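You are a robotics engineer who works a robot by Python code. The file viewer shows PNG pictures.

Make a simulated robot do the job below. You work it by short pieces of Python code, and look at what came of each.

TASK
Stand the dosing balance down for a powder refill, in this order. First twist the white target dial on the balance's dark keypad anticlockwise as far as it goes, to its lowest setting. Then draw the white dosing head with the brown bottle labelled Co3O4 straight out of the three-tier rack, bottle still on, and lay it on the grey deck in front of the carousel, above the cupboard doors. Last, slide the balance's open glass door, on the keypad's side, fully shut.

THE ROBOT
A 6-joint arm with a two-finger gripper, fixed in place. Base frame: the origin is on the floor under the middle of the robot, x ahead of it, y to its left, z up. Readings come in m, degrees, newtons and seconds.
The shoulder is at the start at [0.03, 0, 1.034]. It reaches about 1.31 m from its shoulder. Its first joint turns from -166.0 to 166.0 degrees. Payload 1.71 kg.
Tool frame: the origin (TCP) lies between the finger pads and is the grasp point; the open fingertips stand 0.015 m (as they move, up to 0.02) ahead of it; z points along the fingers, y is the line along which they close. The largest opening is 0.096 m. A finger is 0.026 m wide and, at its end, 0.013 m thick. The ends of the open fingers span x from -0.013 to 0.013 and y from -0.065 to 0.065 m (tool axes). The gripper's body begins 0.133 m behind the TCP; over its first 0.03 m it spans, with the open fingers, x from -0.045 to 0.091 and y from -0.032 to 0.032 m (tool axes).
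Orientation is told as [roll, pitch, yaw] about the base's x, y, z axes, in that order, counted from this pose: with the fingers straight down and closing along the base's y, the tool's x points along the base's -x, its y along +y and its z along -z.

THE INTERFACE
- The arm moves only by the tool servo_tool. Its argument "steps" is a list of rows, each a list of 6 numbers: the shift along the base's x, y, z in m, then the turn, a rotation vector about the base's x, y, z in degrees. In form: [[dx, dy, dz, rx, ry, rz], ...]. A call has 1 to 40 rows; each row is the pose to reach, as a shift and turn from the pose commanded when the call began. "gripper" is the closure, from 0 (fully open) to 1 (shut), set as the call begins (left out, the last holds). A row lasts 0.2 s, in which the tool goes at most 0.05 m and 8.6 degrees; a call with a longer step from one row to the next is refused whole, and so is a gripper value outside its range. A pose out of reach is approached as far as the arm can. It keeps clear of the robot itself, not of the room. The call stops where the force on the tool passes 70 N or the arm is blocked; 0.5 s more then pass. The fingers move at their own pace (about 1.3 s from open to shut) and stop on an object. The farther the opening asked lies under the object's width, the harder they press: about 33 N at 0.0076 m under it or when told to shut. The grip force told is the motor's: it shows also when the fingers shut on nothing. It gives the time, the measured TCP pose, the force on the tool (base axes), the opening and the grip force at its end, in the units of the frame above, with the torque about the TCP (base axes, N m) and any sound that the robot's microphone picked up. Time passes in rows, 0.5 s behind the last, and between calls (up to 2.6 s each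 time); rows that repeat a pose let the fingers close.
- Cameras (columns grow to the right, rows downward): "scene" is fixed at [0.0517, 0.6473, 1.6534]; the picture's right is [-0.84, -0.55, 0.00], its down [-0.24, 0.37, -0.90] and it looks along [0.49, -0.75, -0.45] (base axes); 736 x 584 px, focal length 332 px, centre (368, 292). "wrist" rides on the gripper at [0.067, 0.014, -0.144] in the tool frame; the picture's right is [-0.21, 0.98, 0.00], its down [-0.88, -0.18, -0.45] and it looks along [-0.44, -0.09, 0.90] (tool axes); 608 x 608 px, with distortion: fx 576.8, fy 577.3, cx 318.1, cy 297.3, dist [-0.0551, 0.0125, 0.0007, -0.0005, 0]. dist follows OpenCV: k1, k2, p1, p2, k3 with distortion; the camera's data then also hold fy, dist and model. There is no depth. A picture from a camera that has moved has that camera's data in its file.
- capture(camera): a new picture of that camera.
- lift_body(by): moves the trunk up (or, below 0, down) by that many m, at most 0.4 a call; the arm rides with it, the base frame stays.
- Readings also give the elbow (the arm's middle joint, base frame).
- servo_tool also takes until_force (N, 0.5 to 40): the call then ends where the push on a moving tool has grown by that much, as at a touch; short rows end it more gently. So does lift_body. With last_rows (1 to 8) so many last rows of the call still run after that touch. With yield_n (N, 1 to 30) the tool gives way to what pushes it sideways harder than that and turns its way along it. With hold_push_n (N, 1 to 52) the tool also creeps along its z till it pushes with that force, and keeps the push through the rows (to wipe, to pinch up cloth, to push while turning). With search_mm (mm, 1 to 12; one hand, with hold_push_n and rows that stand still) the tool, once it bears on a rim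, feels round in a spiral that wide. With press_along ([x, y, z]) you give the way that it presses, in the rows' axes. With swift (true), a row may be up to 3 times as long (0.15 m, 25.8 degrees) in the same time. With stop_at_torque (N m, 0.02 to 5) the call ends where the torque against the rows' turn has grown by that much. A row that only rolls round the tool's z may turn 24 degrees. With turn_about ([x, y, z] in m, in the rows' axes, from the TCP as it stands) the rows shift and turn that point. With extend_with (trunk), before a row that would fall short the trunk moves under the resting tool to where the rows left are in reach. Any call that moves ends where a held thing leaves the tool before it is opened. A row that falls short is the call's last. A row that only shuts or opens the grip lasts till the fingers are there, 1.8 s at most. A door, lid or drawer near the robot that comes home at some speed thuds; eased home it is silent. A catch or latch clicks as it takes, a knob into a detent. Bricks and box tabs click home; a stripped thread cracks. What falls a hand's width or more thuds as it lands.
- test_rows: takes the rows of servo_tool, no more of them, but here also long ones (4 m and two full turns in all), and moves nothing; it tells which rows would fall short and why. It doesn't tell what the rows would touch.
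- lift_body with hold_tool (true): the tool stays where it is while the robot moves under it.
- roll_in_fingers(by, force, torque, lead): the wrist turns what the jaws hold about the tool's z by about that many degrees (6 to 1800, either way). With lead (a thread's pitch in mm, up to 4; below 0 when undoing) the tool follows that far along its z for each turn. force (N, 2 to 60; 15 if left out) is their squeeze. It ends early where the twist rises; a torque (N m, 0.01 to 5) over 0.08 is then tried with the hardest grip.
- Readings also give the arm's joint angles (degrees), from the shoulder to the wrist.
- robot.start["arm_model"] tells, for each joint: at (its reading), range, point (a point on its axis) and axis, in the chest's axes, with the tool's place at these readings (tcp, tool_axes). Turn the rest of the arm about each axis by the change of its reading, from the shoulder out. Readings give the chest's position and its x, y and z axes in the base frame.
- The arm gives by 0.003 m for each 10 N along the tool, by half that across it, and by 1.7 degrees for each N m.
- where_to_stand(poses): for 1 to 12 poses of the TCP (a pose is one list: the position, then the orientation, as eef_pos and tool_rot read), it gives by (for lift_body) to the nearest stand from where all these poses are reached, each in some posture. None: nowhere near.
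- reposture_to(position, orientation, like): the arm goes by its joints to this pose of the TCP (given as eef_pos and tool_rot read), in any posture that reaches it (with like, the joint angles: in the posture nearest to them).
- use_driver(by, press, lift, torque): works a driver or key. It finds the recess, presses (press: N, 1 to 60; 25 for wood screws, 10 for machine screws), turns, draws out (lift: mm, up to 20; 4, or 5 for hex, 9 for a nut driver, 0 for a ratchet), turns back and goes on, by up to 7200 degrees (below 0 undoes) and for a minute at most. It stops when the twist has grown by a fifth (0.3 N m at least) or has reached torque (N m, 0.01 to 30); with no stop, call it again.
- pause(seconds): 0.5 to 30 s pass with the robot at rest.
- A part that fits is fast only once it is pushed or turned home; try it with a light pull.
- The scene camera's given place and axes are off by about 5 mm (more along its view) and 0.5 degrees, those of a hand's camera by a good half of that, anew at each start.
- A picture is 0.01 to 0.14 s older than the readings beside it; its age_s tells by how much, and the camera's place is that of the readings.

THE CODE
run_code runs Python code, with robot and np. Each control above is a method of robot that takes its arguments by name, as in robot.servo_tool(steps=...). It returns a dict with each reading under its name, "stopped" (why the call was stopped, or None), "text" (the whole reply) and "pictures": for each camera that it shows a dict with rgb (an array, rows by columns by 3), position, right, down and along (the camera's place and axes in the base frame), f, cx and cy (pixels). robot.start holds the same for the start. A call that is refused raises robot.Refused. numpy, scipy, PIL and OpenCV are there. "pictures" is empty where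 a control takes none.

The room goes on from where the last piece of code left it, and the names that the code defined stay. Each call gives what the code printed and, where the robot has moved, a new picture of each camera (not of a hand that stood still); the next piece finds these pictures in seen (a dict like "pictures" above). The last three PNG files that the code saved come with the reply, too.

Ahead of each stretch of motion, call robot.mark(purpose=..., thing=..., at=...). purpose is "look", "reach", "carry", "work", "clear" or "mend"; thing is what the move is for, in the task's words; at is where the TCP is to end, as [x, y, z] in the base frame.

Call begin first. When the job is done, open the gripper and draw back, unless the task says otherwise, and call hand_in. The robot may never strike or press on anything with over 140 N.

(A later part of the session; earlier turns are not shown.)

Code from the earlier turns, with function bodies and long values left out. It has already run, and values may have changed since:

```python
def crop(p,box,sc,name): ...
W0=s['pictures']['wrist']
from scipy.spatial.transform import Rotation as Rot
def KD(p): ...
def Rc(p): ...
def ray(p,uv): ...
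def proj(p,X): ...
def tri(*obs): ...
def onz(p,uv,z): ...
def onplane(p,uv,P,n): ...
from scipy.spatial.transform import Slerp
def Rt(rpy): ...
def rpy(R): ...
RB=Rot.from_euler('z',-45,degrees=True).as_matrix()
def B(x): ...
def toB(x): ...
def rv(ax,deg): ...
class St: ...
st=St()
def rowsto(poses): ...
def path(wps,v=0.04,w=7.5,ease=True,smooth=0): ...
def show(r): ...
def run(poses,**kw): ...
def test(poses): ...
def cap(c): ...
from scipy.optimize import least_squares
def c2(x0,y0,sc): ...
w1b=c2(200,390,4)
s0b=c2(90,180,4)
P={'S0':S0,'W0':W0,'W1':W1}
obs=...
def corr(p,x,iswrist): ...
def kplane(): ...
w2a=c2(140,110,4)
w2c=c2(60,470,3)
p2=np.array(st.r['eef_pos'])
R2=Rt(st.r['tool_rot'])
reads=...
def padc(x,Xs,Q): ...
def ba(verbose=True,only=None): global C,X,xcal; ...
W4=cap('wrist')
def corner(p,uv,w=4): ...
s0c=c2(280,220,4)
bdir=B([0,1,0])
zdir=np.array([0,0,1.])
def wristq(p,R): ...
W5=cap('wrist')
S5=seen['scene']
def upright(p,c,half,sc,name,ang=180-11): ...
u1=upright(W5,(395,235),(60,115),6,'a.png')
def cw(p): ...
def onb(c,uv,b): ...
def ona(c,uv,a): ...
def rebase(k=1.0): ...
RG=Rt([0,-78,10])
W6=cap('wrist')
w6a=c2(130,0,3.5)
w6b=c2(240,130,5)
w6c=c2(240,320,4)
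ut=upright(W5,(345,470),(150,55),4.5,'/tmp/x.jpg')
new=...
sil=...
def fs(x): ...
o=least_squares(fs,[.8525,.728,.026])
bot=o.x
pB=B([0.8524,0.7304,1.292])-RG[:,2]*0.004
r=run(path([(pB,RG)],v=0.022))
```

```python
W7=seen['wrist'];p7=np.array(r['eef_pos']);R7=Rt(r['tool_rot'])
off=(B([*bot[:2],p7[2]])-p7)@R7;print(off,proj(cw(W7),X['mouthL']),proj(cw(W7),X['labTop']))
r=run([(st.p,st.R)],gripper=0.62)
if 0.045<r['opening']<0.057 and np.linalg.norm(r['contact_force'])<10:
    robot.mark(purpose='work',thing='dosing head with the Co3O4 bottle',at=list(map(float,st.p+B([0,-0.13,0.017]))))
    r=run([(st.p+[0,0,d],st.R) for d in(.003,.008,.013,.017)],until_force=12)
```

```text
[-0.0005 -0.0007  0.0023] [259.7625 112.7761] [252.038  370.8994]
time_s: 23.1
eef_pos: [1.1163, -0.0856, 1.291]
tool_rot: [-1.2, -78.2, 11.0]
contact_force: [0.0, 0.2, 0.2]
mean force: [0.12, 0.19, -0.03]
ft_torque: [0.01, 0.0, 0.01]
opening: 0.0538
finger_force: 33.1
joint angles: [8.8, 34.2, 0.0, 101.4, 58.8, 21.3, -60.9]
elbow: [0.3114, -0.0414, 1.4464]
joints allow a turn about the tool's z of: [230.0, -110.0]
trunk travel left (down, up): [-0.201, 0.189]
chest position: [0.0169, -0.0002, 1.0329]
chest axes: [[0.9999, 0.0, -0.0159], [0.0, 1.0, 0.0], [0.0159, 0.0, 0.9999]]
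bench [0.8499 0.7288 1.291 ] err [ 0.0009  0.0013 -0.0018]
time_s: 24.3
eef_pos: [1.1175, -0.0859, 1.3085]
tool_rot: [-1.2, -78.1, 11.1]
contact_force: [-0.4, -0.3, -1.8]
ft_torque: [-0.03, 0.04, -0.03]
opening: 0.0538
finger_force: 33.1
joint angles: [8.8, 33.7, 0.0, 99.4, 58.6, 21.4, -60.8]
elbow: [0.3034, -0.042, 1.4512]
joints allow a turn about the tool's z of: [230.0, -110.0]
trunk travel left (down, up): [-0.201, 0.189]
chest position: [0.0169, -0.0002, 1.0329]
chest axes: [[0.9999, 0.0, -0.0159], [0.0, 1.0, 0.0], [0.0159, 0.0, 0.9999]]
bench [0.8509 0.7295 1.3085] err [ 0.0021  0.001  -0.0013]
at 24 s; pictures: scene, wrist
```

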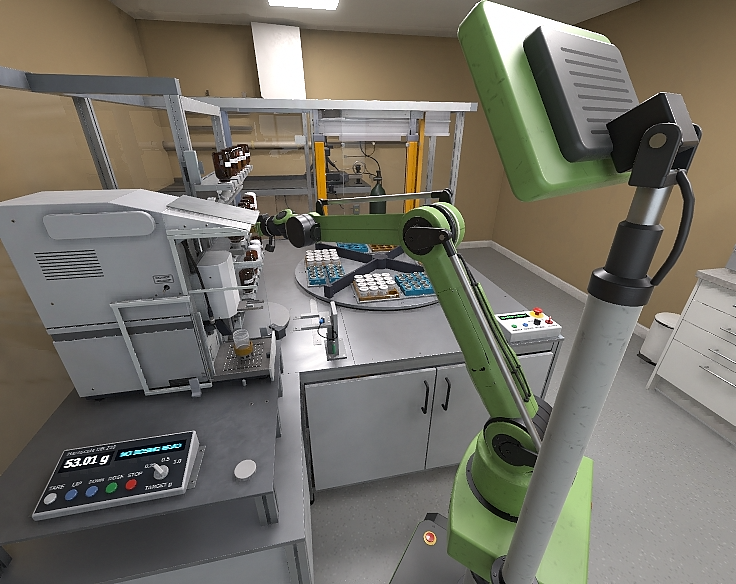

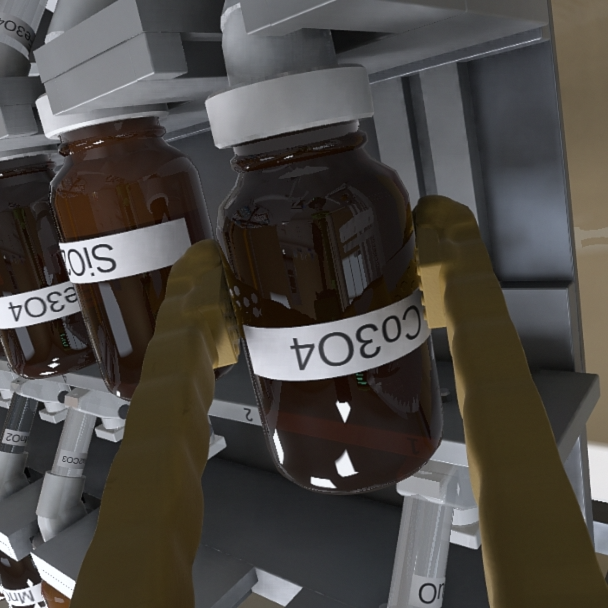

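```python
W8=seen['wrist'];Rgrip=st.R.copy()
r=run([(st.p+B([0,-d,0]),st.R) for d in(.005,.012,.02,.03,.04,.05)],until_force=8)
```

```text
time_s: 27.1
eef_pos: [1.0824, -0.1211, 1.3078]
tool_rot: [-1.1, -78.2, 10.8]
contact_force: [0.0, -1.2, -1.5]
ft_torque: [0.0, 0.01, 0.02]
opening: 0.0538
finger_force: 32.8
joint angles: [11.6, 30.3, 0.0, 101.5, 62.1, 23.8, -64.6]
elbow: [0.2785, -0.0521, 1.4681]
joints allow a turn about the tool's z of: [230.0, -110.0]
trunk travel left (down, up): [-0.201, 0.189]
chest position: [0.0169, -0.0002, 1.0329]
chest axes: [[0.9999, 0.0, -0.0158], [0.0, 1.0, 0.0001], [0.0158, -0.0001, 0.9999]]
bench [0.851  0.6797 1.3078] err [ 0.0024  0.0012 -0.002 ]
at 27 s; pictures: scene, wrist
```

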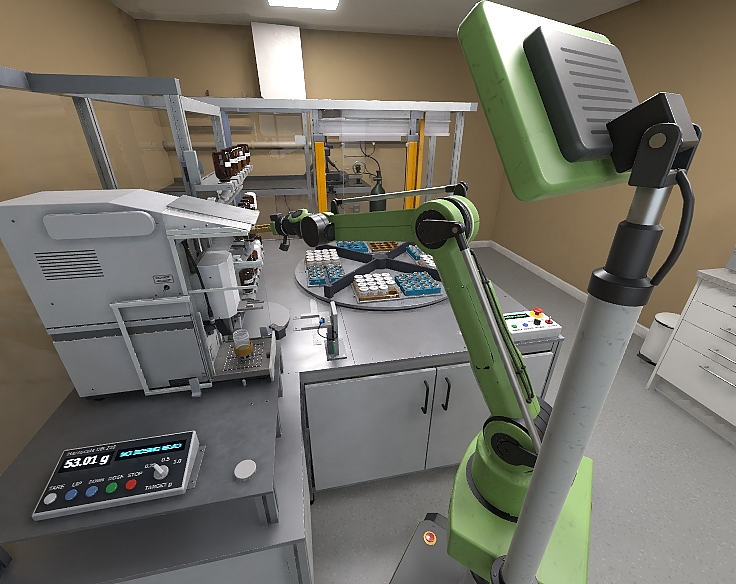

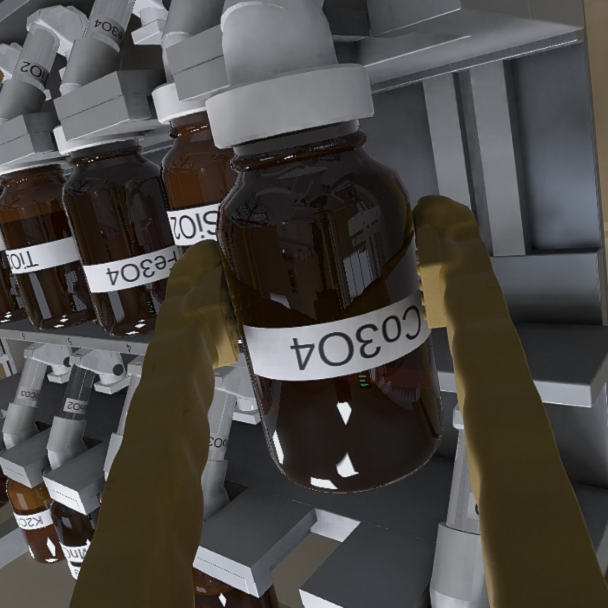

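```python
for n,a,b in [('corner',s0c(79,610),(223.5,292.5)),('screw',s0c(370,556),(35,204.3)),('seam',s0c(299,577),(89,220))]:
    Xp,e=tri((C['S0'],a),(C['W0'],b));print(n,toB(Xp),e)
# object model in tool frame
Rg=Rt([-1.2,-78.2,11.0]);pg=np.array([1.1166,-0.0858,1.2912]);O=B([0.8524,0.7304,1.291])
th=np.linspace(0,2*np.pi,48,endpoint=False)
ring=lambda r_,z_:np.c_[r_*np.cos(th),r_*np.sin(th),np.full(48,z_)]
botP=np.vstack([ring(.0266,.047),ring(.022,.054),ring(.0266,-.02)])
headP=np.vstack([ring(.0215,-.053)]+[[[sg*w,b_,z_] for w,b_,z_ in[(.0115,.066,-.095),(.0115,.066,-.102),(.009,.06,-.122),(.009,.044,-.135),(.01,.028,-.132)]] for sg in(1,-1)])
tool=lambda Pb:((Pb@RB.T)+O-pg)@Rg
botT,headT=tool(botP),tool(headP)
fing=np.array([[x,sg*y,z] for sg in(1,-1) for x,y,z in[(0,.031,.0195),(.008,.032,.017),(-.008,.032,.017),(0,.038,.017),(.012,.033,.010),(0,.044,.008),(.008,.042,.008)]])
def place(phi,t,yaw):
    phi,t=np.radians([phi,t]);d=B([np.cos(t)*np.sin(phi),np.cos(t)*np.cos(phi),np.sin(t)])@Rg
    h=np.array([0,0,-1.])@Rg;h=h-d*(h@d);h/=np.linalg.norm(h)
    Hw=-np.array([np.cos(np.radians(yaw)),np.sin(np.radians(yaw)),0]);Dw=np.array([0,0,-1.])
    return np.c_[Dw,Hw,np.cross(Dw,Hw)]@np.c_[d,h,np.cross(d,h)].T
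for phi in(52,55,58,61):
  for t in(5,6,7,8,9):
    R_=place(phi,t,5);print(phi,t,[round(float((Q@R_.T)[:,2].min()),4) for Q in(botT,headT,fing)],rpy(R_))
RP=place(57,7,5);pP=B([0.75,0.07,0.92])
print(toB(pP+headT[-10:]@RP.T))
sl=Slerp([0,1],Rot.from_matrix([st.R,RP]))
wps=[(st.p+B([0,-0.13,0]),st.R),(B([0.82,0.27,1.25]),sl(0.4).as_matrix()),(B([0.76,0.09,1.05]),sl(0.9).as_matrix()),(pP,RP)]
ps=path(wps,v=0.036,w=6,smooth=1.2)
for p_,R_ in ps: print(toB(p_),wristq(p_,R_),toB(p_+headT@R_.T).max(0)[1].round(3),(p_+headT@R_.T)[:,2].min().round(3))
t=test(ps+[(pP-[0,0,.075],RP)])
```

```text
corner [0.5988 0.5378 0.8146] [0.0012, 0.0012]
screw [0.6235 0.2466 0.8131] [0.0011, 0.0011]
seam [0.6018 0.3226 0.8163] [0.0015, 0.0015]
52 5 [-0.0332, -0.0438, -0.027] [17.4978 16.2042  8.7732]
52 6 [-0.034, -0.0421, -0.0271] [17.5667 17.202   8.793 ]
52 7 [-0.0347, -0.0403, -0.0271] [17.6363 18.1998  8.8142]
52 8 [-0.0355, -0.0386, -0.0271] [17.7067 19.1976  8.8367]
52 9 [-0.0362, -0.0368, -0.0271] [17.778  20.1953  8.8608]
55 5 [-0.0332, -0.0414, -0.0283] [20.6005 15.9919  9.3722]
55 6 [-0.034, -0.0397, -0.0284] [20.6802 16.9889  9.3948]
55 7 [-0.0347, -0.038, -0.0284] [20.7608 17.986   9.419 ]
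55 8 [-0.0355, -0.0362, -0.0284] [20.8423 18.983   9.4449]
55 9 [-0.0362, -0.0344, -0.0284] [20.9247 19.98    9.4724]
58 5 [-0.0332, -0.0389, -0.0297] [23.6973 15.7488  9.9577]
58 6 [-0.034, -0.0372, -0.0296] [23.7875 16.745   9.9829]
58 7 [-0.0347, -0.0354, -0.0296] [23.8787 17.7412 10.01  ]
58 8 [-0.0355, -0.0337, -0.0296] [23.9709 18.7373 10.0388]
58 9 [-0.0362, -0.0319, -0.0296] [24.0642 19.7335 10.0696]
61 5 [-0.0332, -0.0362, -0.0311] [26.7874 15.4756 10.528 ]
61 6 [-0.034, -0.0345, -0.031] [26.8878 16.4709 10.5556]
61 7 [-0.0347, -0.0328, -0.0309] [26.9893 17.4662 10.5852]
61 8 [-0.0355, -0.031, -0.0308] [27.0919 18.4614 10.6169]
61 9 [-0.0362, -0.0292, -0.0307] [27.1957 19.4566 10.6506]
[[ 0.6478  0.0247  0.8837]
 [ 0.6433  0.0194  0.8846]
 [ 0.6338  0.0023  0.8923]
 [ 0.6365 -0.0154  0.9026]
 [ 0.6497 -0.0213  0.91  ]
 [ 0.6397  0.0346  0.9029]
 [ 0.6353  0.0293  0.9037]
 [ 0.6275  0.01    0.9073]
 [ 0.6302 -0.0077  0.9176]
 [ 0.6427 -0.0128  0.9267]]
[0.8502 0.665  1.3098] [ 12.27   0.82   1.36  60.71  25.15 -63.08] 0.733 1.175
[0.8502 0.639  1.3098] [ 13.83   0.8    1.36  62.25  26.53 -64.8 ] 0.707 1.175
[0.8502 0.6043 1.3098] [ 16.     0.79   1.36  64.13  28.46 -66.91] 0.672 1.175
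[0.8498 0.5696 1.3091] [ 18.25   0.77   1.36  65.05  30.74 -68.09] 0.637 1.174
[0.8481 0.5353 1.3058] [ 20.55   0.76   1.37  63.33  33.96 -66.75] 0.6 1.169
[0.8452 0.5014 1.2999] [ 22.86   0.75   1.38  59.59  38.16 -63.62] 0.562 1.161
[0.8415 0.4676 1.2927] [ 25.16   0.74   1.39  55.39  43.   -60.3 ] 0.522 1.153
[0.8378 0.4338 1.2854] [ 27.44   0.73   1.4   51.79  47.91 -57.8 ] 0.483 1.145
[0.8342 0.4001 1.2781] [ 29.68   0.73   1.41  48.58  52.85 -55.91] 0.443 1.138
[0.8305 0.3663 1.2708] [ 31.87   0.73   1.42  45.6   57.77 -54.51] 0.403 1.133
[0.8268 0.3326 1.2635] [ 34.     0.73   1.43  42.75  62.63 -53.48] 0.363 1.128
[0.823  0.2994 1.2554] [ 35.99   0.74   1.43  39.9   67.41 -52.68] 0.324 1.123
[0.818  0.2704 1.2419] [ 37.54   0.75   1.43  36.76  72.13 -51.72] 0.288 1.115
[0.8118 0.2457 1.2227] [ 38.59   0.75   1.43  33.33  76.83 -50.55] 0.257 1.102
[0.8048 0.2243 1.1992] [ 39.26   0.76   1.42  29.76  81.54 -49.3 ] 0.228 1.086
[0.7977 0.203  1.1755] [ 39.85   0.77   1.4   26.26  86.26 -48.3 ] 0.2 1.07
[0.7906 0.1817 1.1518] [ 40.36   0.78   1.38  22.8   90.97 -47.54] 0.173 1.055
[0.7834 0.1603 1.1282] [ 40.81   0.8    1.36  19.36  95.66 -47.03] 0.146 1.041
[0.7763 0.139  1.1045] [ 41.22   0.81   1.34  15.88 100.35 -46.76] 0.119 1.028
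[0.7692 0.1177 1.0808] [ 41.6    0.82   1.32  12.34 105.   -46.76] 0.094 1.014
[0.7631 0.0998 1.0549] [ 41.86   0.83   1.29   9.14 109.08 -46.93] 0.075 0.997
[0.7586 0.0877 1.0252] [ 41.94   0.84   1.26   6.64 112.19 -47.11] 0.062 0.974
[0.7555 0.0811 0.9919] [ 41.85   0.84   1.22   4.85 114.42 -47.18] 0.055 0.946
[0.7529 0.0758 0.9577] [ 41.73   0.85   1.18   3.23 116.43 -47.25] 0.049 0.916
[0.7509 0.0718 0.932 ] [ 41.64   0.85   1.15   1.99 117.94 -47.36] 0.045 0.894
[0.75 0.07 0.92] [ 41.6    0.85   1.14   1.41 118.64 -47.42] 0.043 0.884
would fall short: row 25, 26, 27 (row 25: joint 5 at its end (1 is at the shoulder); short by 0.008 m and 3.0 degrees; no clear posture reaches the last pose from here; it does with the tool turned by [-14.0, -2.0, 5.0] degrees about the base axes; with extend_with the robot looks for a place from which the rows are in reach)
at 27 s; pictures: scene, wrist
```

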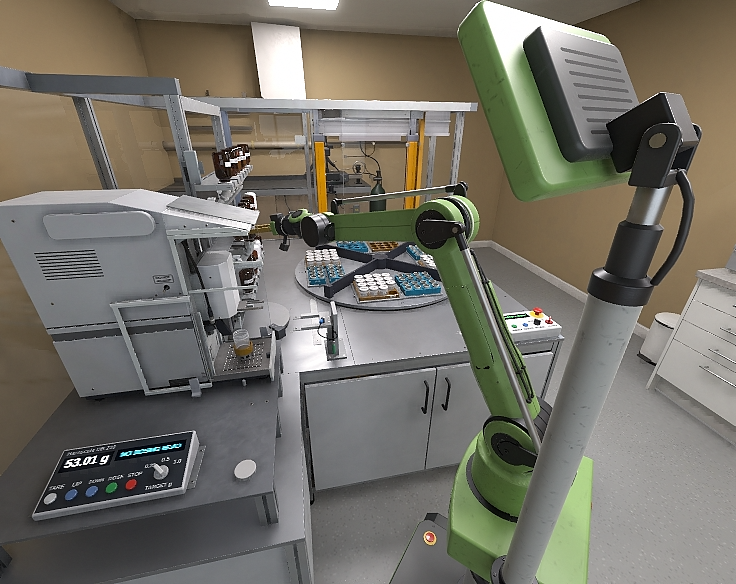

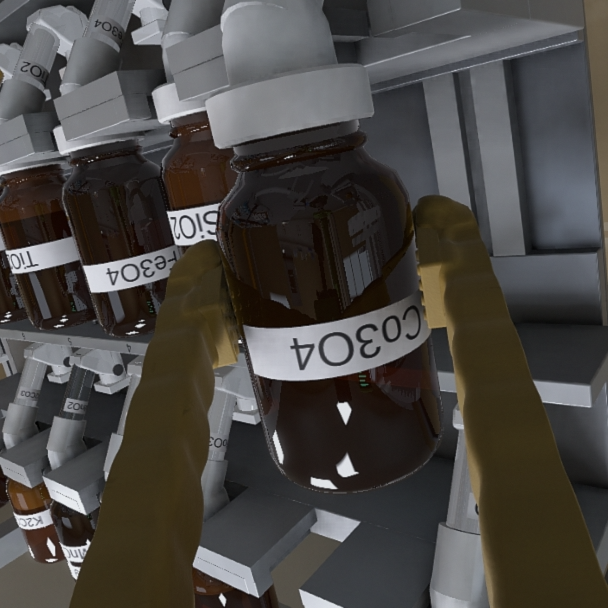

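```python
print([toB(onz(C['S0'],uv,0.84)) for uv in[(385,307),(355,306),(420,303)]])
RP=place(57,7.3,-47);pP=B([0.815,0.10,0.895])
print(toB(pP+headT@RP.T).min(0),toB(pP+botT@RP.T).max(0))
sl=Slerp([0,1],Rot.from_matrix([st.R,RP]))
wps=[(st.p+B([0,-0.13,0]),st.R),(B([0.84,0.29,1.25]),sl(0.4).as_matrix()),(B([0.82,0.12,1.05]),sl(0.88).as_matrix()),(pP,RP)]
ps=path(wps,v=0.036,w=6,smooth=1.2)
for p_,R_ in ps[::2]+ps[-1:]: print(toB(p_),wristq(p_,R_),toB(p_+headT@R_.T).max(0)[1].round(3),(p_+headT@R_.T)[:,2].min().round(3))
t=test(ps+[(pP-[0,0,.055],RP)])
if 'every row' in t['text']:
    robot.mark(purpose='carry',thing='dosing head with the Co3O4 bottle',at=list(map(float,B([0.815,0.10,0.85]))))
    r=run(ps)
```

```text
[array([0.9783, 0.1016, 0.84  ]), array([1.0191, 0.2469, 0.84  ]), array([ 0.9823, -0.0849,  0.84  ])]
[0.6778 0.0805 0.8592] [0.8709 0.1274 0.9213]
[0.8502 0.665  1.3098] [ 12.27   0.82   1.36  60.72  25.15 -63.09] 0.733 1.175
[0.8502 0.604  1.3098] [ 16.01   0.79   1.36  64.14  28.47 -66.93] 0.672 1.175
[0.8494 0.5348 1.3054] [ 20.41   0.76   1.37  63.15  32.98 -65.12] 0.601 1.169
[0.847  0.4668 1.2911] [ 24.6    0.73   1.38  54.5   39.28 -53.06] 0.53 1.154
[0.8443 0.399  1.2754] [ 28.98   0.72   1.4   47.44  47.07 -42.78] 0.459 1.141
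[0.8416 0.3312 1.2595] [ 33.48   0.72   1.41  42.23  55.65 -35.01] 0.389 1.132
[0.8381 0.275  1.2302] [ 37.03   0.73   1.41  37.47  64.3  -27.74] 0.331 1.114
[0.8334 0.2336 1.1837] [ 39.34   0.76   1.39  33.02  72.96 -20.29] 0.29 1.083
[0.8286 0.1931 1.136 ] [ 41.52   0.78   1.35  29.43  81.97 -13.74] 0.25 1.053
[0.8238 0.1526 1.0884] [43.64  0.81  1.31 26.5  91.22 -7.84] 0.212 1.023
[0.8198 0.1211 1.0347] [45.22  0.84  1.26 24.45 99.11 -3.  ] 0.182 0.983
[0.8173 0.1094 0.9675] [ 45.68   0.85   1.19  23.5  103.76   0.31] 0.173 0.924
[0.8154 0.1016 0.9071] [ 45.96   0.87   1.13  22.92 107.44   3.01] 0.167 0.87
[0.815 0.1   0.895] [ 46.02   0.87   1.12  22.82 108.18   3.55] 0.165 0.859
every row is in reach
time_s: 32.6
eef_pos: [0.6498, -0.504, 0.8918]
tool_rot: [22.6, 17.8, -41.9]
contact_force: [-0.7, -0.4, -1.4]
ft_torque: [-0.02, -0.01, 0.02]
opening: 0.0538
finger_force: 32.9
joint angles: [46.6, 47.6, 0.0, 122.2, 23.0, 107.6, 2.3]
elbow: [0.2817, -0.2699, 1.3698]
joints allow a turn about the tool's z of: [160.0, -170.0]
trunk travel left (down, up): [-0.201, 0.189]
chest position: [0.0168, -0.0003, 1.033]
chest axes: [[0.9999, 0.0, -0.0158], [0.0, 1.0, 0.0001], [0.0158, -0.0001, 0.9999]]
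bench [0.8159 0.1031 0.8918] err [ 0.0028  0.0016 -0.0032]
at 33 s; pictures: scene, wrist
```

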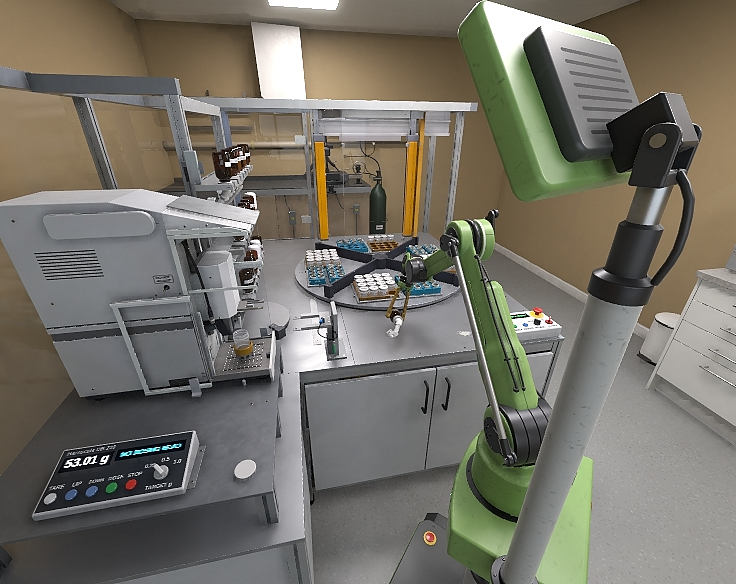

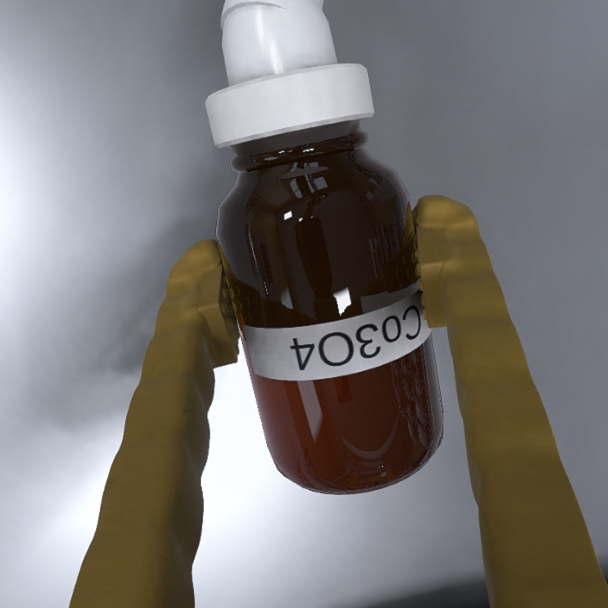

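```python
r=run([(st.p-[0,0,d],st.R) for d in(.005,.01,.015,.02,.025,.03,.033,.036,.038,.040,.042,.044,.046,.048,.05,.052,.054,.056)],until_force=3.5)
crop(cap('scene'),(350,270,450,370),9,'a.png')
```

```text
time_s: 35.5
eef_pos: [0.6466, -0.5055, 0.8551]
tool_rot: [23.1, 18.6, -41.9]
contact_force: [0.3, 0.1, 0.4]
ft_torque: [0.18, 0.09, -0.02]
opening: 0.0538
finger_force: 32.5
joint angles: [46.8, 50.5, 0.0, 125.2, 23.2, 108.4, 2.5]
elbow: [0.2948, -0.2801, 1.353]
joints allow a turn about the tool's z of: [160.0, -170.0]
trunk travel left (down, up): [-0.201, 0.189]
chest position: [0.0168, -0.0003, 1.0329]
chest axes: [[0.9999, 0.0, -0.0158], [0.0, 1.0, 0.0001], [0.0158, -0.0001, 0.9999]]
stopped in row 12: the force on the tool changed by as much as was asked; the commanded pose now lies on the row's line, as far along as the tool got
bench [0.8147 0.0998 0.8551] err [0. 0. 0.]
{'eef_pos': None, 'tool_rot': None, 'time_s': None}
at 36 s; pictures: scene, wrist, a.png
```

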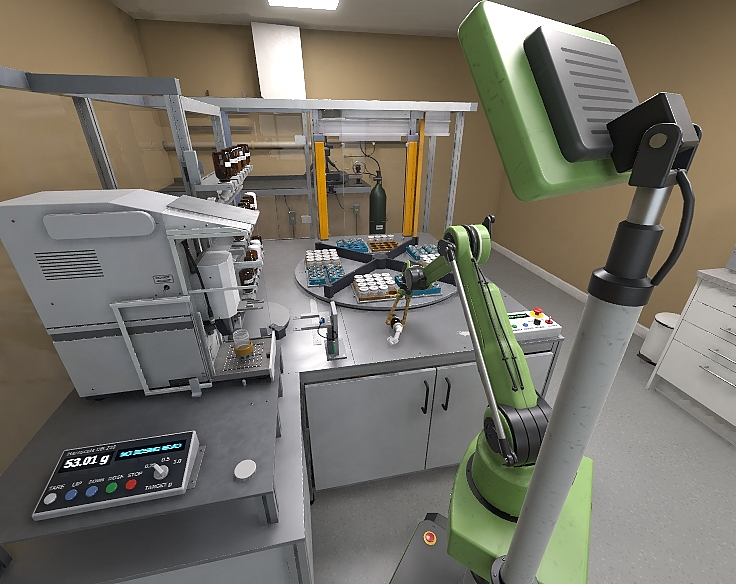

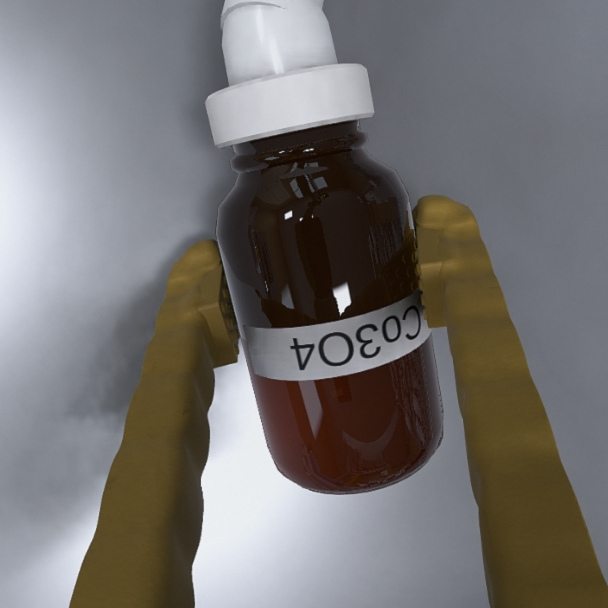

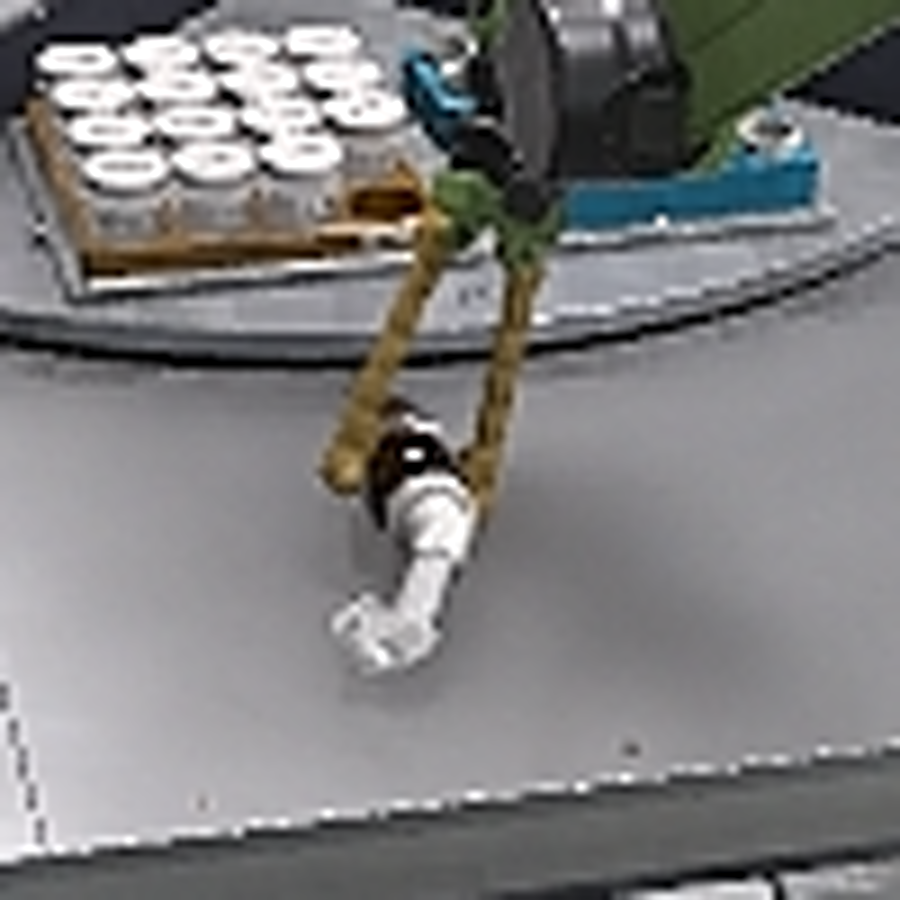

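```python
Hw=st.p+headT@st.R.T;cp=Hw[Hw[:,2].argmin()];e=np.array([np.cos(np.radians(-47)),np.sin(np.radians(-47)),0]);ax=np.cross(zdir,e)
print(toB(cp),(st.p+botT@st.R.T)[:,2].min())
r=run([(cp+rv(ax,a)@(st.p-cp),rv(ax,a)@st.R) for a in(.6,1.2,1.8,2.4,3.0,3.6)],until_force=3)
print([(np.array(r['eef_pos'])+Q@Rt(r['tool_rot']).T)[:,2].min() for Q in(botT,headT,fing)])
```

```text
[0.7154 0.1522 0.8204] 0.8198085667205969
time_s: 36.6
eef_pos: [0.6462, -0.5051, 0.8551]
tool_rot: [23.1, 18.6, -41.8]
contact_force: [0.0, -0.7, 0.8]
ft_torque: [0.0, -0.01, 0.01]
opening: 0.0538
finger_force: 32.6
joint angles: [46.8, 50.5, 0.0, 125.2, 23.2, 108.5, 2.5]
elbow: [0.2948, -0.2801, 1.353]
joints allow a turn about the tool's z of: [160.0, -170.0]
trunk travel left (down, up): [-0.201, 0.189]
chest position: [0.0168, -0.0002, 1.0329]
chest axes: [[0.9999, 0.0, -0.0157], [0.0, 1.0, 0.0], [0.0157, 0.0, 0.9999]]
stopped in row 3: the force on the tool changed by as much as was asked; the commanded pose now lies on the row's line, as far along as the tool got
bench [0.8141 0.0998 0.8551] err [0. 0. 0.]
[np.float64(0.8198085667205969), np.float64(0.8203676644263587), np.float64(0.8258290724333427)]
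at 37 s; pictures: scene, wrist
```

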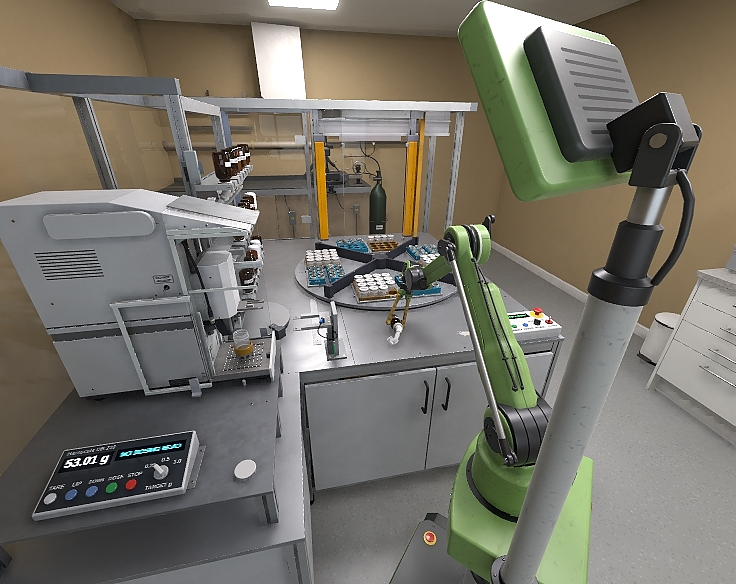

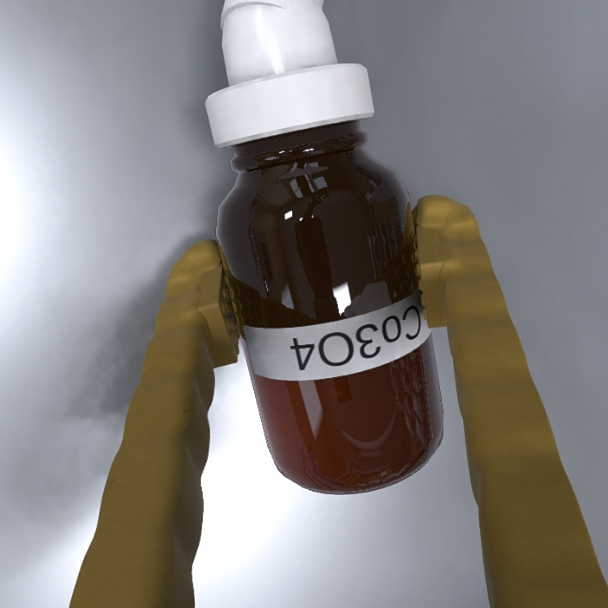

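```python
robot.mark(purpose='clear',thing='dosing head with the Co3O4 bottle',at=list(map(float,st.p+[0,0,0.1])))
r=run([(st.p,st.R)],gripper=0.355)
crop(cap('scene'),(350,270,450,370),9,'a.png')
```

```text
time_s: 37.1
eef_pos: [0.6465, -0.5055, 0.855]
tool_rot: [22.6, 19.3, -42.0]
contact_force: [-0.7, -0.1, -0.7]
mean force: [-0.25, 0.0, 0.06]
ft_torque: [-0.01, 0.02, 0.01]
opening: 0.0624
finger_force: 0.1
joint angles: [46.7, 50.8, 0.0, 125.0, 22.9, 109.0, 2.8]
elbow: [0.2934, -0.2829, 1.3496]
joints allow a turn about the tool's z of: [160.0, -170.0]
trunk travel left (down, up): [-0.201, 0.189]
chest position: [0.0168, -0.0003, 1.0329]
chest axes: [[0.9999, 0.0, -0.0157], [0.0, 1.0, 0.0001], [0.0157, -0.0001, 0.9999]]
bench [0.8146 0.0997 0.855 ] err [ 0.0003 -0.0004 -0.0001]
{'eef_pos': None, 'tool_rot': None, 'time_s': None}
at 37 s; pictures: scene, wrist, a.png
```

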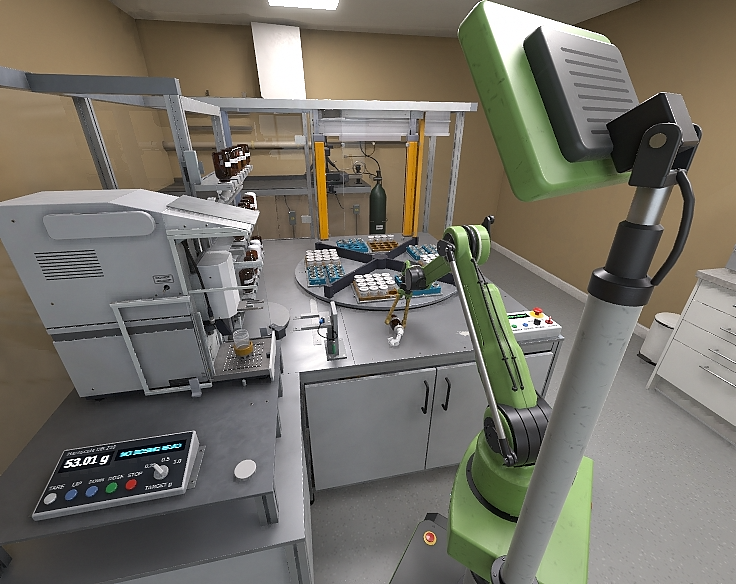

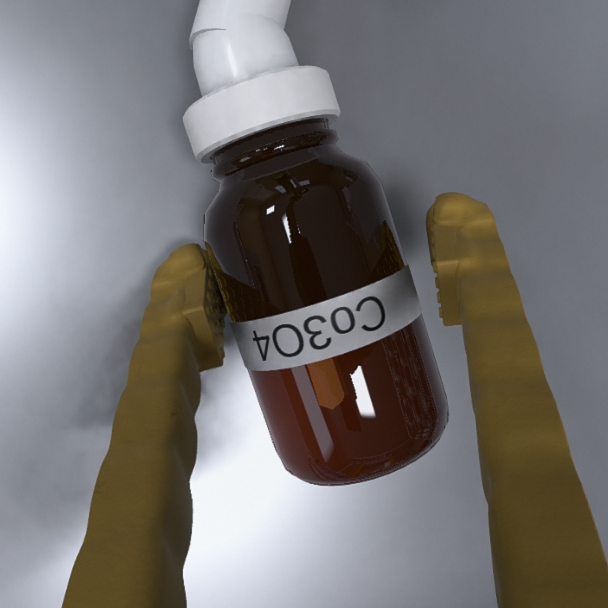

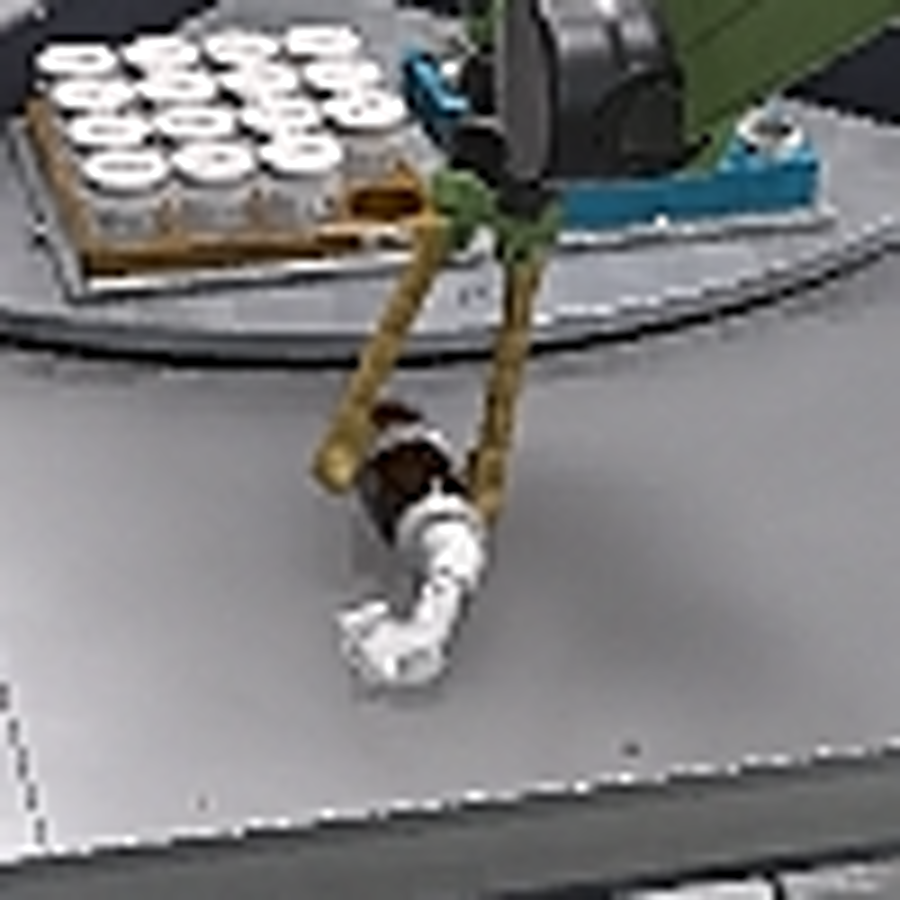

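```python
W9=seen['wrist'];S9=seen['scene']
crop(W0,(440,305,520,375),12,'a.png')
crop(W4,(0,480,130,608),8,'b.png')
crop(S5,(160,350,290,410),9,'c.png')
```

```text
at 37 s; pictures: a.png, b.png, c.png
```

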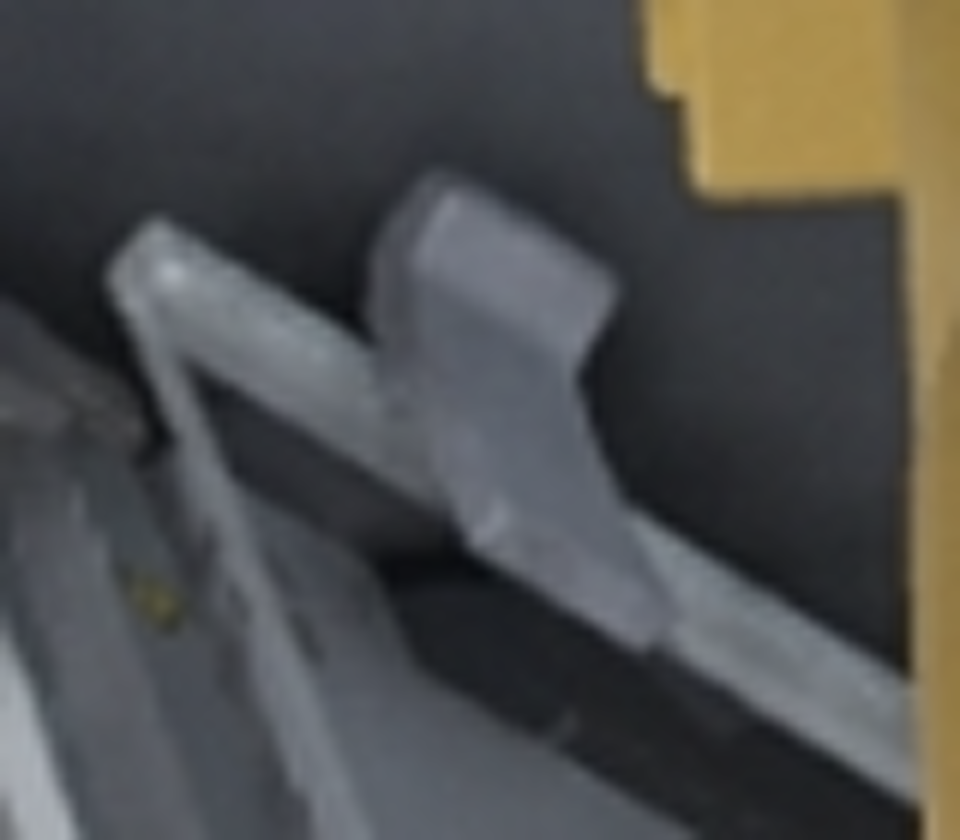

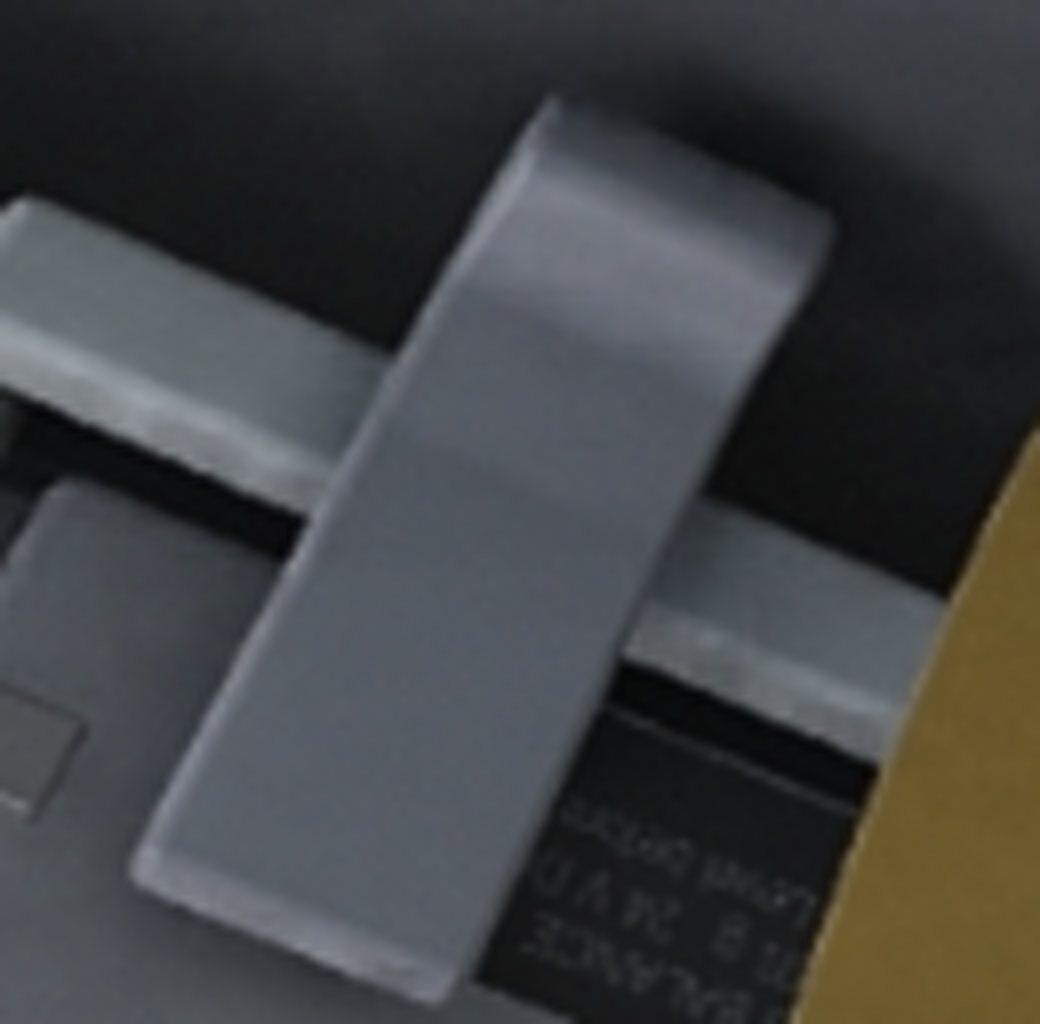

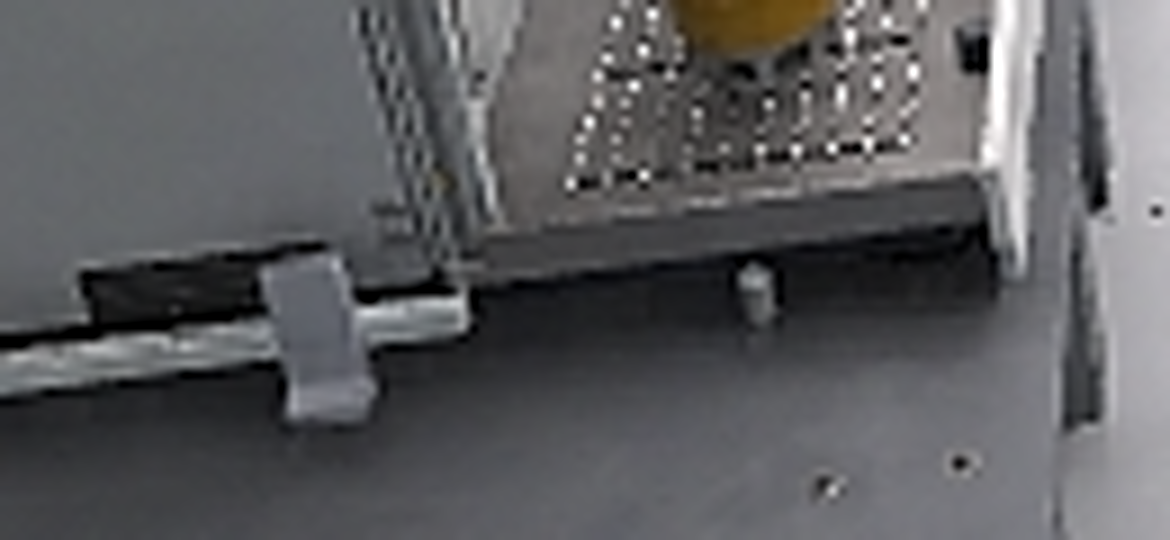

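```python
ha=c2(440,305,12);hb=c2(0,480,8);hc=c2(160,350,9)
for n,ob in {'lipL':[('W0',ha(452,203)),('W4',hb(528,155)),('W2',w2c(945,150)),('W1',w1b(666,145))],'lipR':[('W0',ha(617,293)),('W4',hb(812,278)),('W2',w2c(1046,138))],
 'lipLb':[('W0',ha(436,175)),('W4',hb(552,97)),('W2',w2c(943,131))],
 'topLo':[('W0',ha(495,515)),('W4',hb(146,852))],'topLi':[('W0',ha(472,545)),('W4',hb(132,885))],
 'railEnd':[('W0',ha(170,272)),('W2',w2c(838,288)),('W1',w1b(548,290))],'railEndB':[('W0',ha(158,222)),('W2',w2c(835,250)),('W1',w1b(545,256))],
 'front':[('W0',(334,258)),('S0',hc(1015,275))],'floorCorner':[('W0',(338,276)),('S0',hc(978,175))]}.items():
    Xp,e=tri(*[(C[k],uv) for k,uv in ob]);print(n,toB(Xp),e)
for uv in[(436,175),(452,203),(415,260),(420,340),(495,515),(472,545),(432,480),(372,320),(375,245)]: print(uv,onb(C['W0'],ha(*uv),0.812))
print('door top front',ona(C['S0'],s0b(400,465),0.405),'door top back',ona(C['S0'],s0b(82,497),0.405),'bot back',ona(C['S0'],s0b(222,860),0.405))
```

```text
lipL [0.3872 0.8128 0.956 ] [0.0005, 0.0002, 0.0003, 0.0003]
lipR [0.3863 0.8357 0.9563] [0.0005, 0.0005, 0.0008]
lipLb [0.3872 0.8126 0.9509] [0.0, 0.0002, 0.0002]
topLo [0.3981 0.8123 1.0055] [0.0002, 0.0002]
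topLi [0.4019 0.8125 1.0063] [0.0005, 0.0005]
railEnd [0.4037 0.7828 0.9758] [0.0001, 0.0003, 0.0003]
railEndB [0.4027 0.7828 0.9673] [0.0003, 0.0002, 0.0]
front [0.417  0.6135 0.9469] [0.0011, 0.0011]
floorCorner [0.4189 0.6198 0.9899] [0.0004, 0.0004]
(436, 175) [0.3869 0.812  0.9519]
(452, 203) [0.3867 0.812  0.9584]
(415, 260) [0.3936 0.812  0.9604]
(420, 340) [0.3971 0.812  0.9721]
(495, 515) [0.398  0.812  1.0057]
(472, 545) [0.4017 0.812  1.0062]
(432, 480) [0.4028 0.812  0.9923]
(372, 320) [0.4012 0.812  0.9619]
(375, 245) [0.3971 0.812  0.9519]
door top front [0.405  0.7772 1.2636] door top back [0.405  0.9579 1.2605] bot back [0.405  0.9596 0.967 ]
at 37 s; pictures: none, as the robot has not moved
```

```python
cam=C['W2']
for l,rr in [((422,752),(1012,637)),((442,580),(982,474)),((428,510),(984,405))]:
    o,d1=ray(cam,w2a(*l));_,d2=ray(cam,w2a(*rr));t_=np.linalg.lstsq(np.c_[-d1,d2],R2[:,1]*0.0352,rcond=None)[0]
    print((o+d1*t_[0]-p2)@R2,(o+d2*t_[1]-p2)@R2)
rebase(1.0)
RD=Rt([0,-33,-45]);pH=B([0.383,0.824,0.969]);preH=pH-RD[:,2]*0.075
sl=Slerp([0,1],Rot.from_matrix([st.R,RD]))
q1=st.p-st.R[:,1]*0.004-st.R[:,2]*0.008;q2=q1-st.R[:,2]*0.07
wps=[(q1,st.R),(q2,st.R),(B([0.72,0.16,1.06]),sl(0.25).as_matrix()),(B([0.50,0.40,1.13]),sl(0.5).as_matrix()),(B([0.29,0.58,1.11]),sl(0.8).as_matrix()),(B([0.30,0.76,1.08]),RD),(preH,RD)]
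ps=path(wps,v=0.04,w=6,smooth=1.0)
for p_,R_ in ps: print(toB(p_),wristq(p_,R_),toB(p_-R_[:,2]*0.252))
t=test(ps+[(pH,RD),(pH-bdir*0.18,RD)])
```

```text
[ 0.0096 -0.016  -0.0235] [ 0.0096  0.0192 -0.0235]
[ 0.0138 -0.0154 -0.0074] [ 0.0137  0.0198 -0.0075]
[ 0.0193 -0.0147 -0.0092] [ 0.0188  0.0205 -0.0094]
[0.8186 0.0919 0.8654] [ 46.44   0.88   1.08  22.42 109.51   3.36] [ 0.9005 -0.0008  1.085 ]
[0.8278 0.0808 0.8911] [ 47.13   0.89   1.11  22.18 109.74   2.67] [ 0.9095 -0.0118  1.1107]
[0.8286 0.0768 0.9232] [ 47.31   0.89   1.14  21.71 108.97   2.23] [ 0.9069 -0.0145  1.1446]
[0.8134 0.0876 0.9519] [ 46.46   0.86   1.18  21.03 106.72   2.5 ] [ 0.8836 -0.0008  1.1772]
[0.79   0.1057 0.9789] [ 45.     0.83   1.21  20.19 103.71   3.25] [0.8498 0.0212 1.2087]
[0.7667 0.1238 1.0059] [ 43.4    0.79   1.24  19.28 100.7    4.17] [0.8158 0.0433 1.2396]
[0.7434 0.1419 1.0329] [41.66  0.76  1.27 18.29 97.69  5.29] [0.7816 0.0656 1.27  ]
[0.7192 0.1629 1.0548] [39.56  0.73  1.29 17.34 94.88  6.86] [0.7477 0.0905 1.2944]
[0.6937 0.1887 1.0684] [36.93  0.7   1.31 16.49 92.4   9.05] [0.7142 0.1194 1.3098]
[0.6673 0.2175 1.0768] [33.87  0.67  1.32 15.64 90.13 11.76] [0.6809 0.151  1.3194]
[0.6409 0.2463 1.0852] [30.56  0.65  1.33 14.6  87.88 14.76] [0.6477 0.1825 1.3289]
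[0.6144 0.2752 1.0936] [26.98  0.62  1.34 13.35 85.7  18.07] [0.6144 0.2141 1.3381]
[0.588 0.304 1.102] [23.15  0.6   1.35 11.85 83.6  21.72] [0.5811 0.2458 1.3471]
[0.5616 0.3328 1.1104] [19.05  0.59  1.36 10.11 81.65 25.71] [0.5478 0.2774 1.3559]
[0.5352 0.3616 1.1188] [14.73  0.57  1.36  8.09 79.88 30.03] [0.5145 0.3091 1.3644]
[0.5082 0.39   1.1256] [10.17  0.56  1.37  5.73 78.29 34.69] [0.4803 0.3406 1.3712]
[0.4796 0.4172 1.1276] [ 5.3   0.55  1.37  2.78 76.85 39.8 ] [0.4431 0.3714 1.3727]
[0.4495 0.4433 1.1252] [ 0.12  0.54  1.37 -0.73 75.73 45.35] [0.4033 0.4017 1.3694]
[0.4192 0.4692 1.1223] [-5.21  0.53  1.37 -4.49 75.16 51.14] [0.3632 0.4319 1.3651]
[0.3889 0.4952 1.1194] [-10.58   0.53   1.36  -8.36  75.18  56.98] [0.3233 0.4621 1.3604]
[0.3586 0.5212 1.1165] [-15.9    0.54   1.36 -12.22  75.79  62.7 ] [0.2834 0.4923 1.3553]
[0.3284 0.5471 1.1137] [-21.07   0.55   1.35 -15.95  76.96  68.14] [0.2436 0.5225 1.3497]
[0.3033 0.5752 1.1102] [-25.59   0.57   1.34 -19.39  78.44  72.77] [0.2092 0.5549 1.3431]
[0.2926 0.6093 1.1051] [-28.62   0.6    1.33 -22.42  79.81  75.8 ] [0.1893 0.5932 1.3343]
[0.2938 0.6483 1.0986] [-30.41   0.64   1.32 -25.17  80.91  77.56] [0.1813 0.6364 1.3238]
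[0.296  0.6876 1.0921] [-31.89   0.68   1.31 -27.83  82.02  78.95] [0.1746 0.68   1.3128]
[0.2985 0.7268 1.0852] [-33.15   0.72   1.3  -30.36  83.13  80.05] [0.1685 0.7233 1.3011]
[0.3064 0.7623 1.0735] [-33.57   0.76   1.29 -31.98  83.69  80.39] [0.1709 0.7615 1.286 ]
[0.3217 0.7929 1.0553] [-33.06   0.79   1.27 -32.43  83.53  79.94] [0.1844 0.7929 1.2666]
[0.3356 0.8141 1.0393] [-32.4    0.81   1.25 -32.37  83.18  79.39] [0.1984 0.8141 1.2507]
[0.3422 0.824  1.0319] [-32.11   0.82   1.24 -32.34  83.02  79.14] [0.2049 0.824  1.2432]
every row is in reach
at 37 s; pictures: scene, wrist
```

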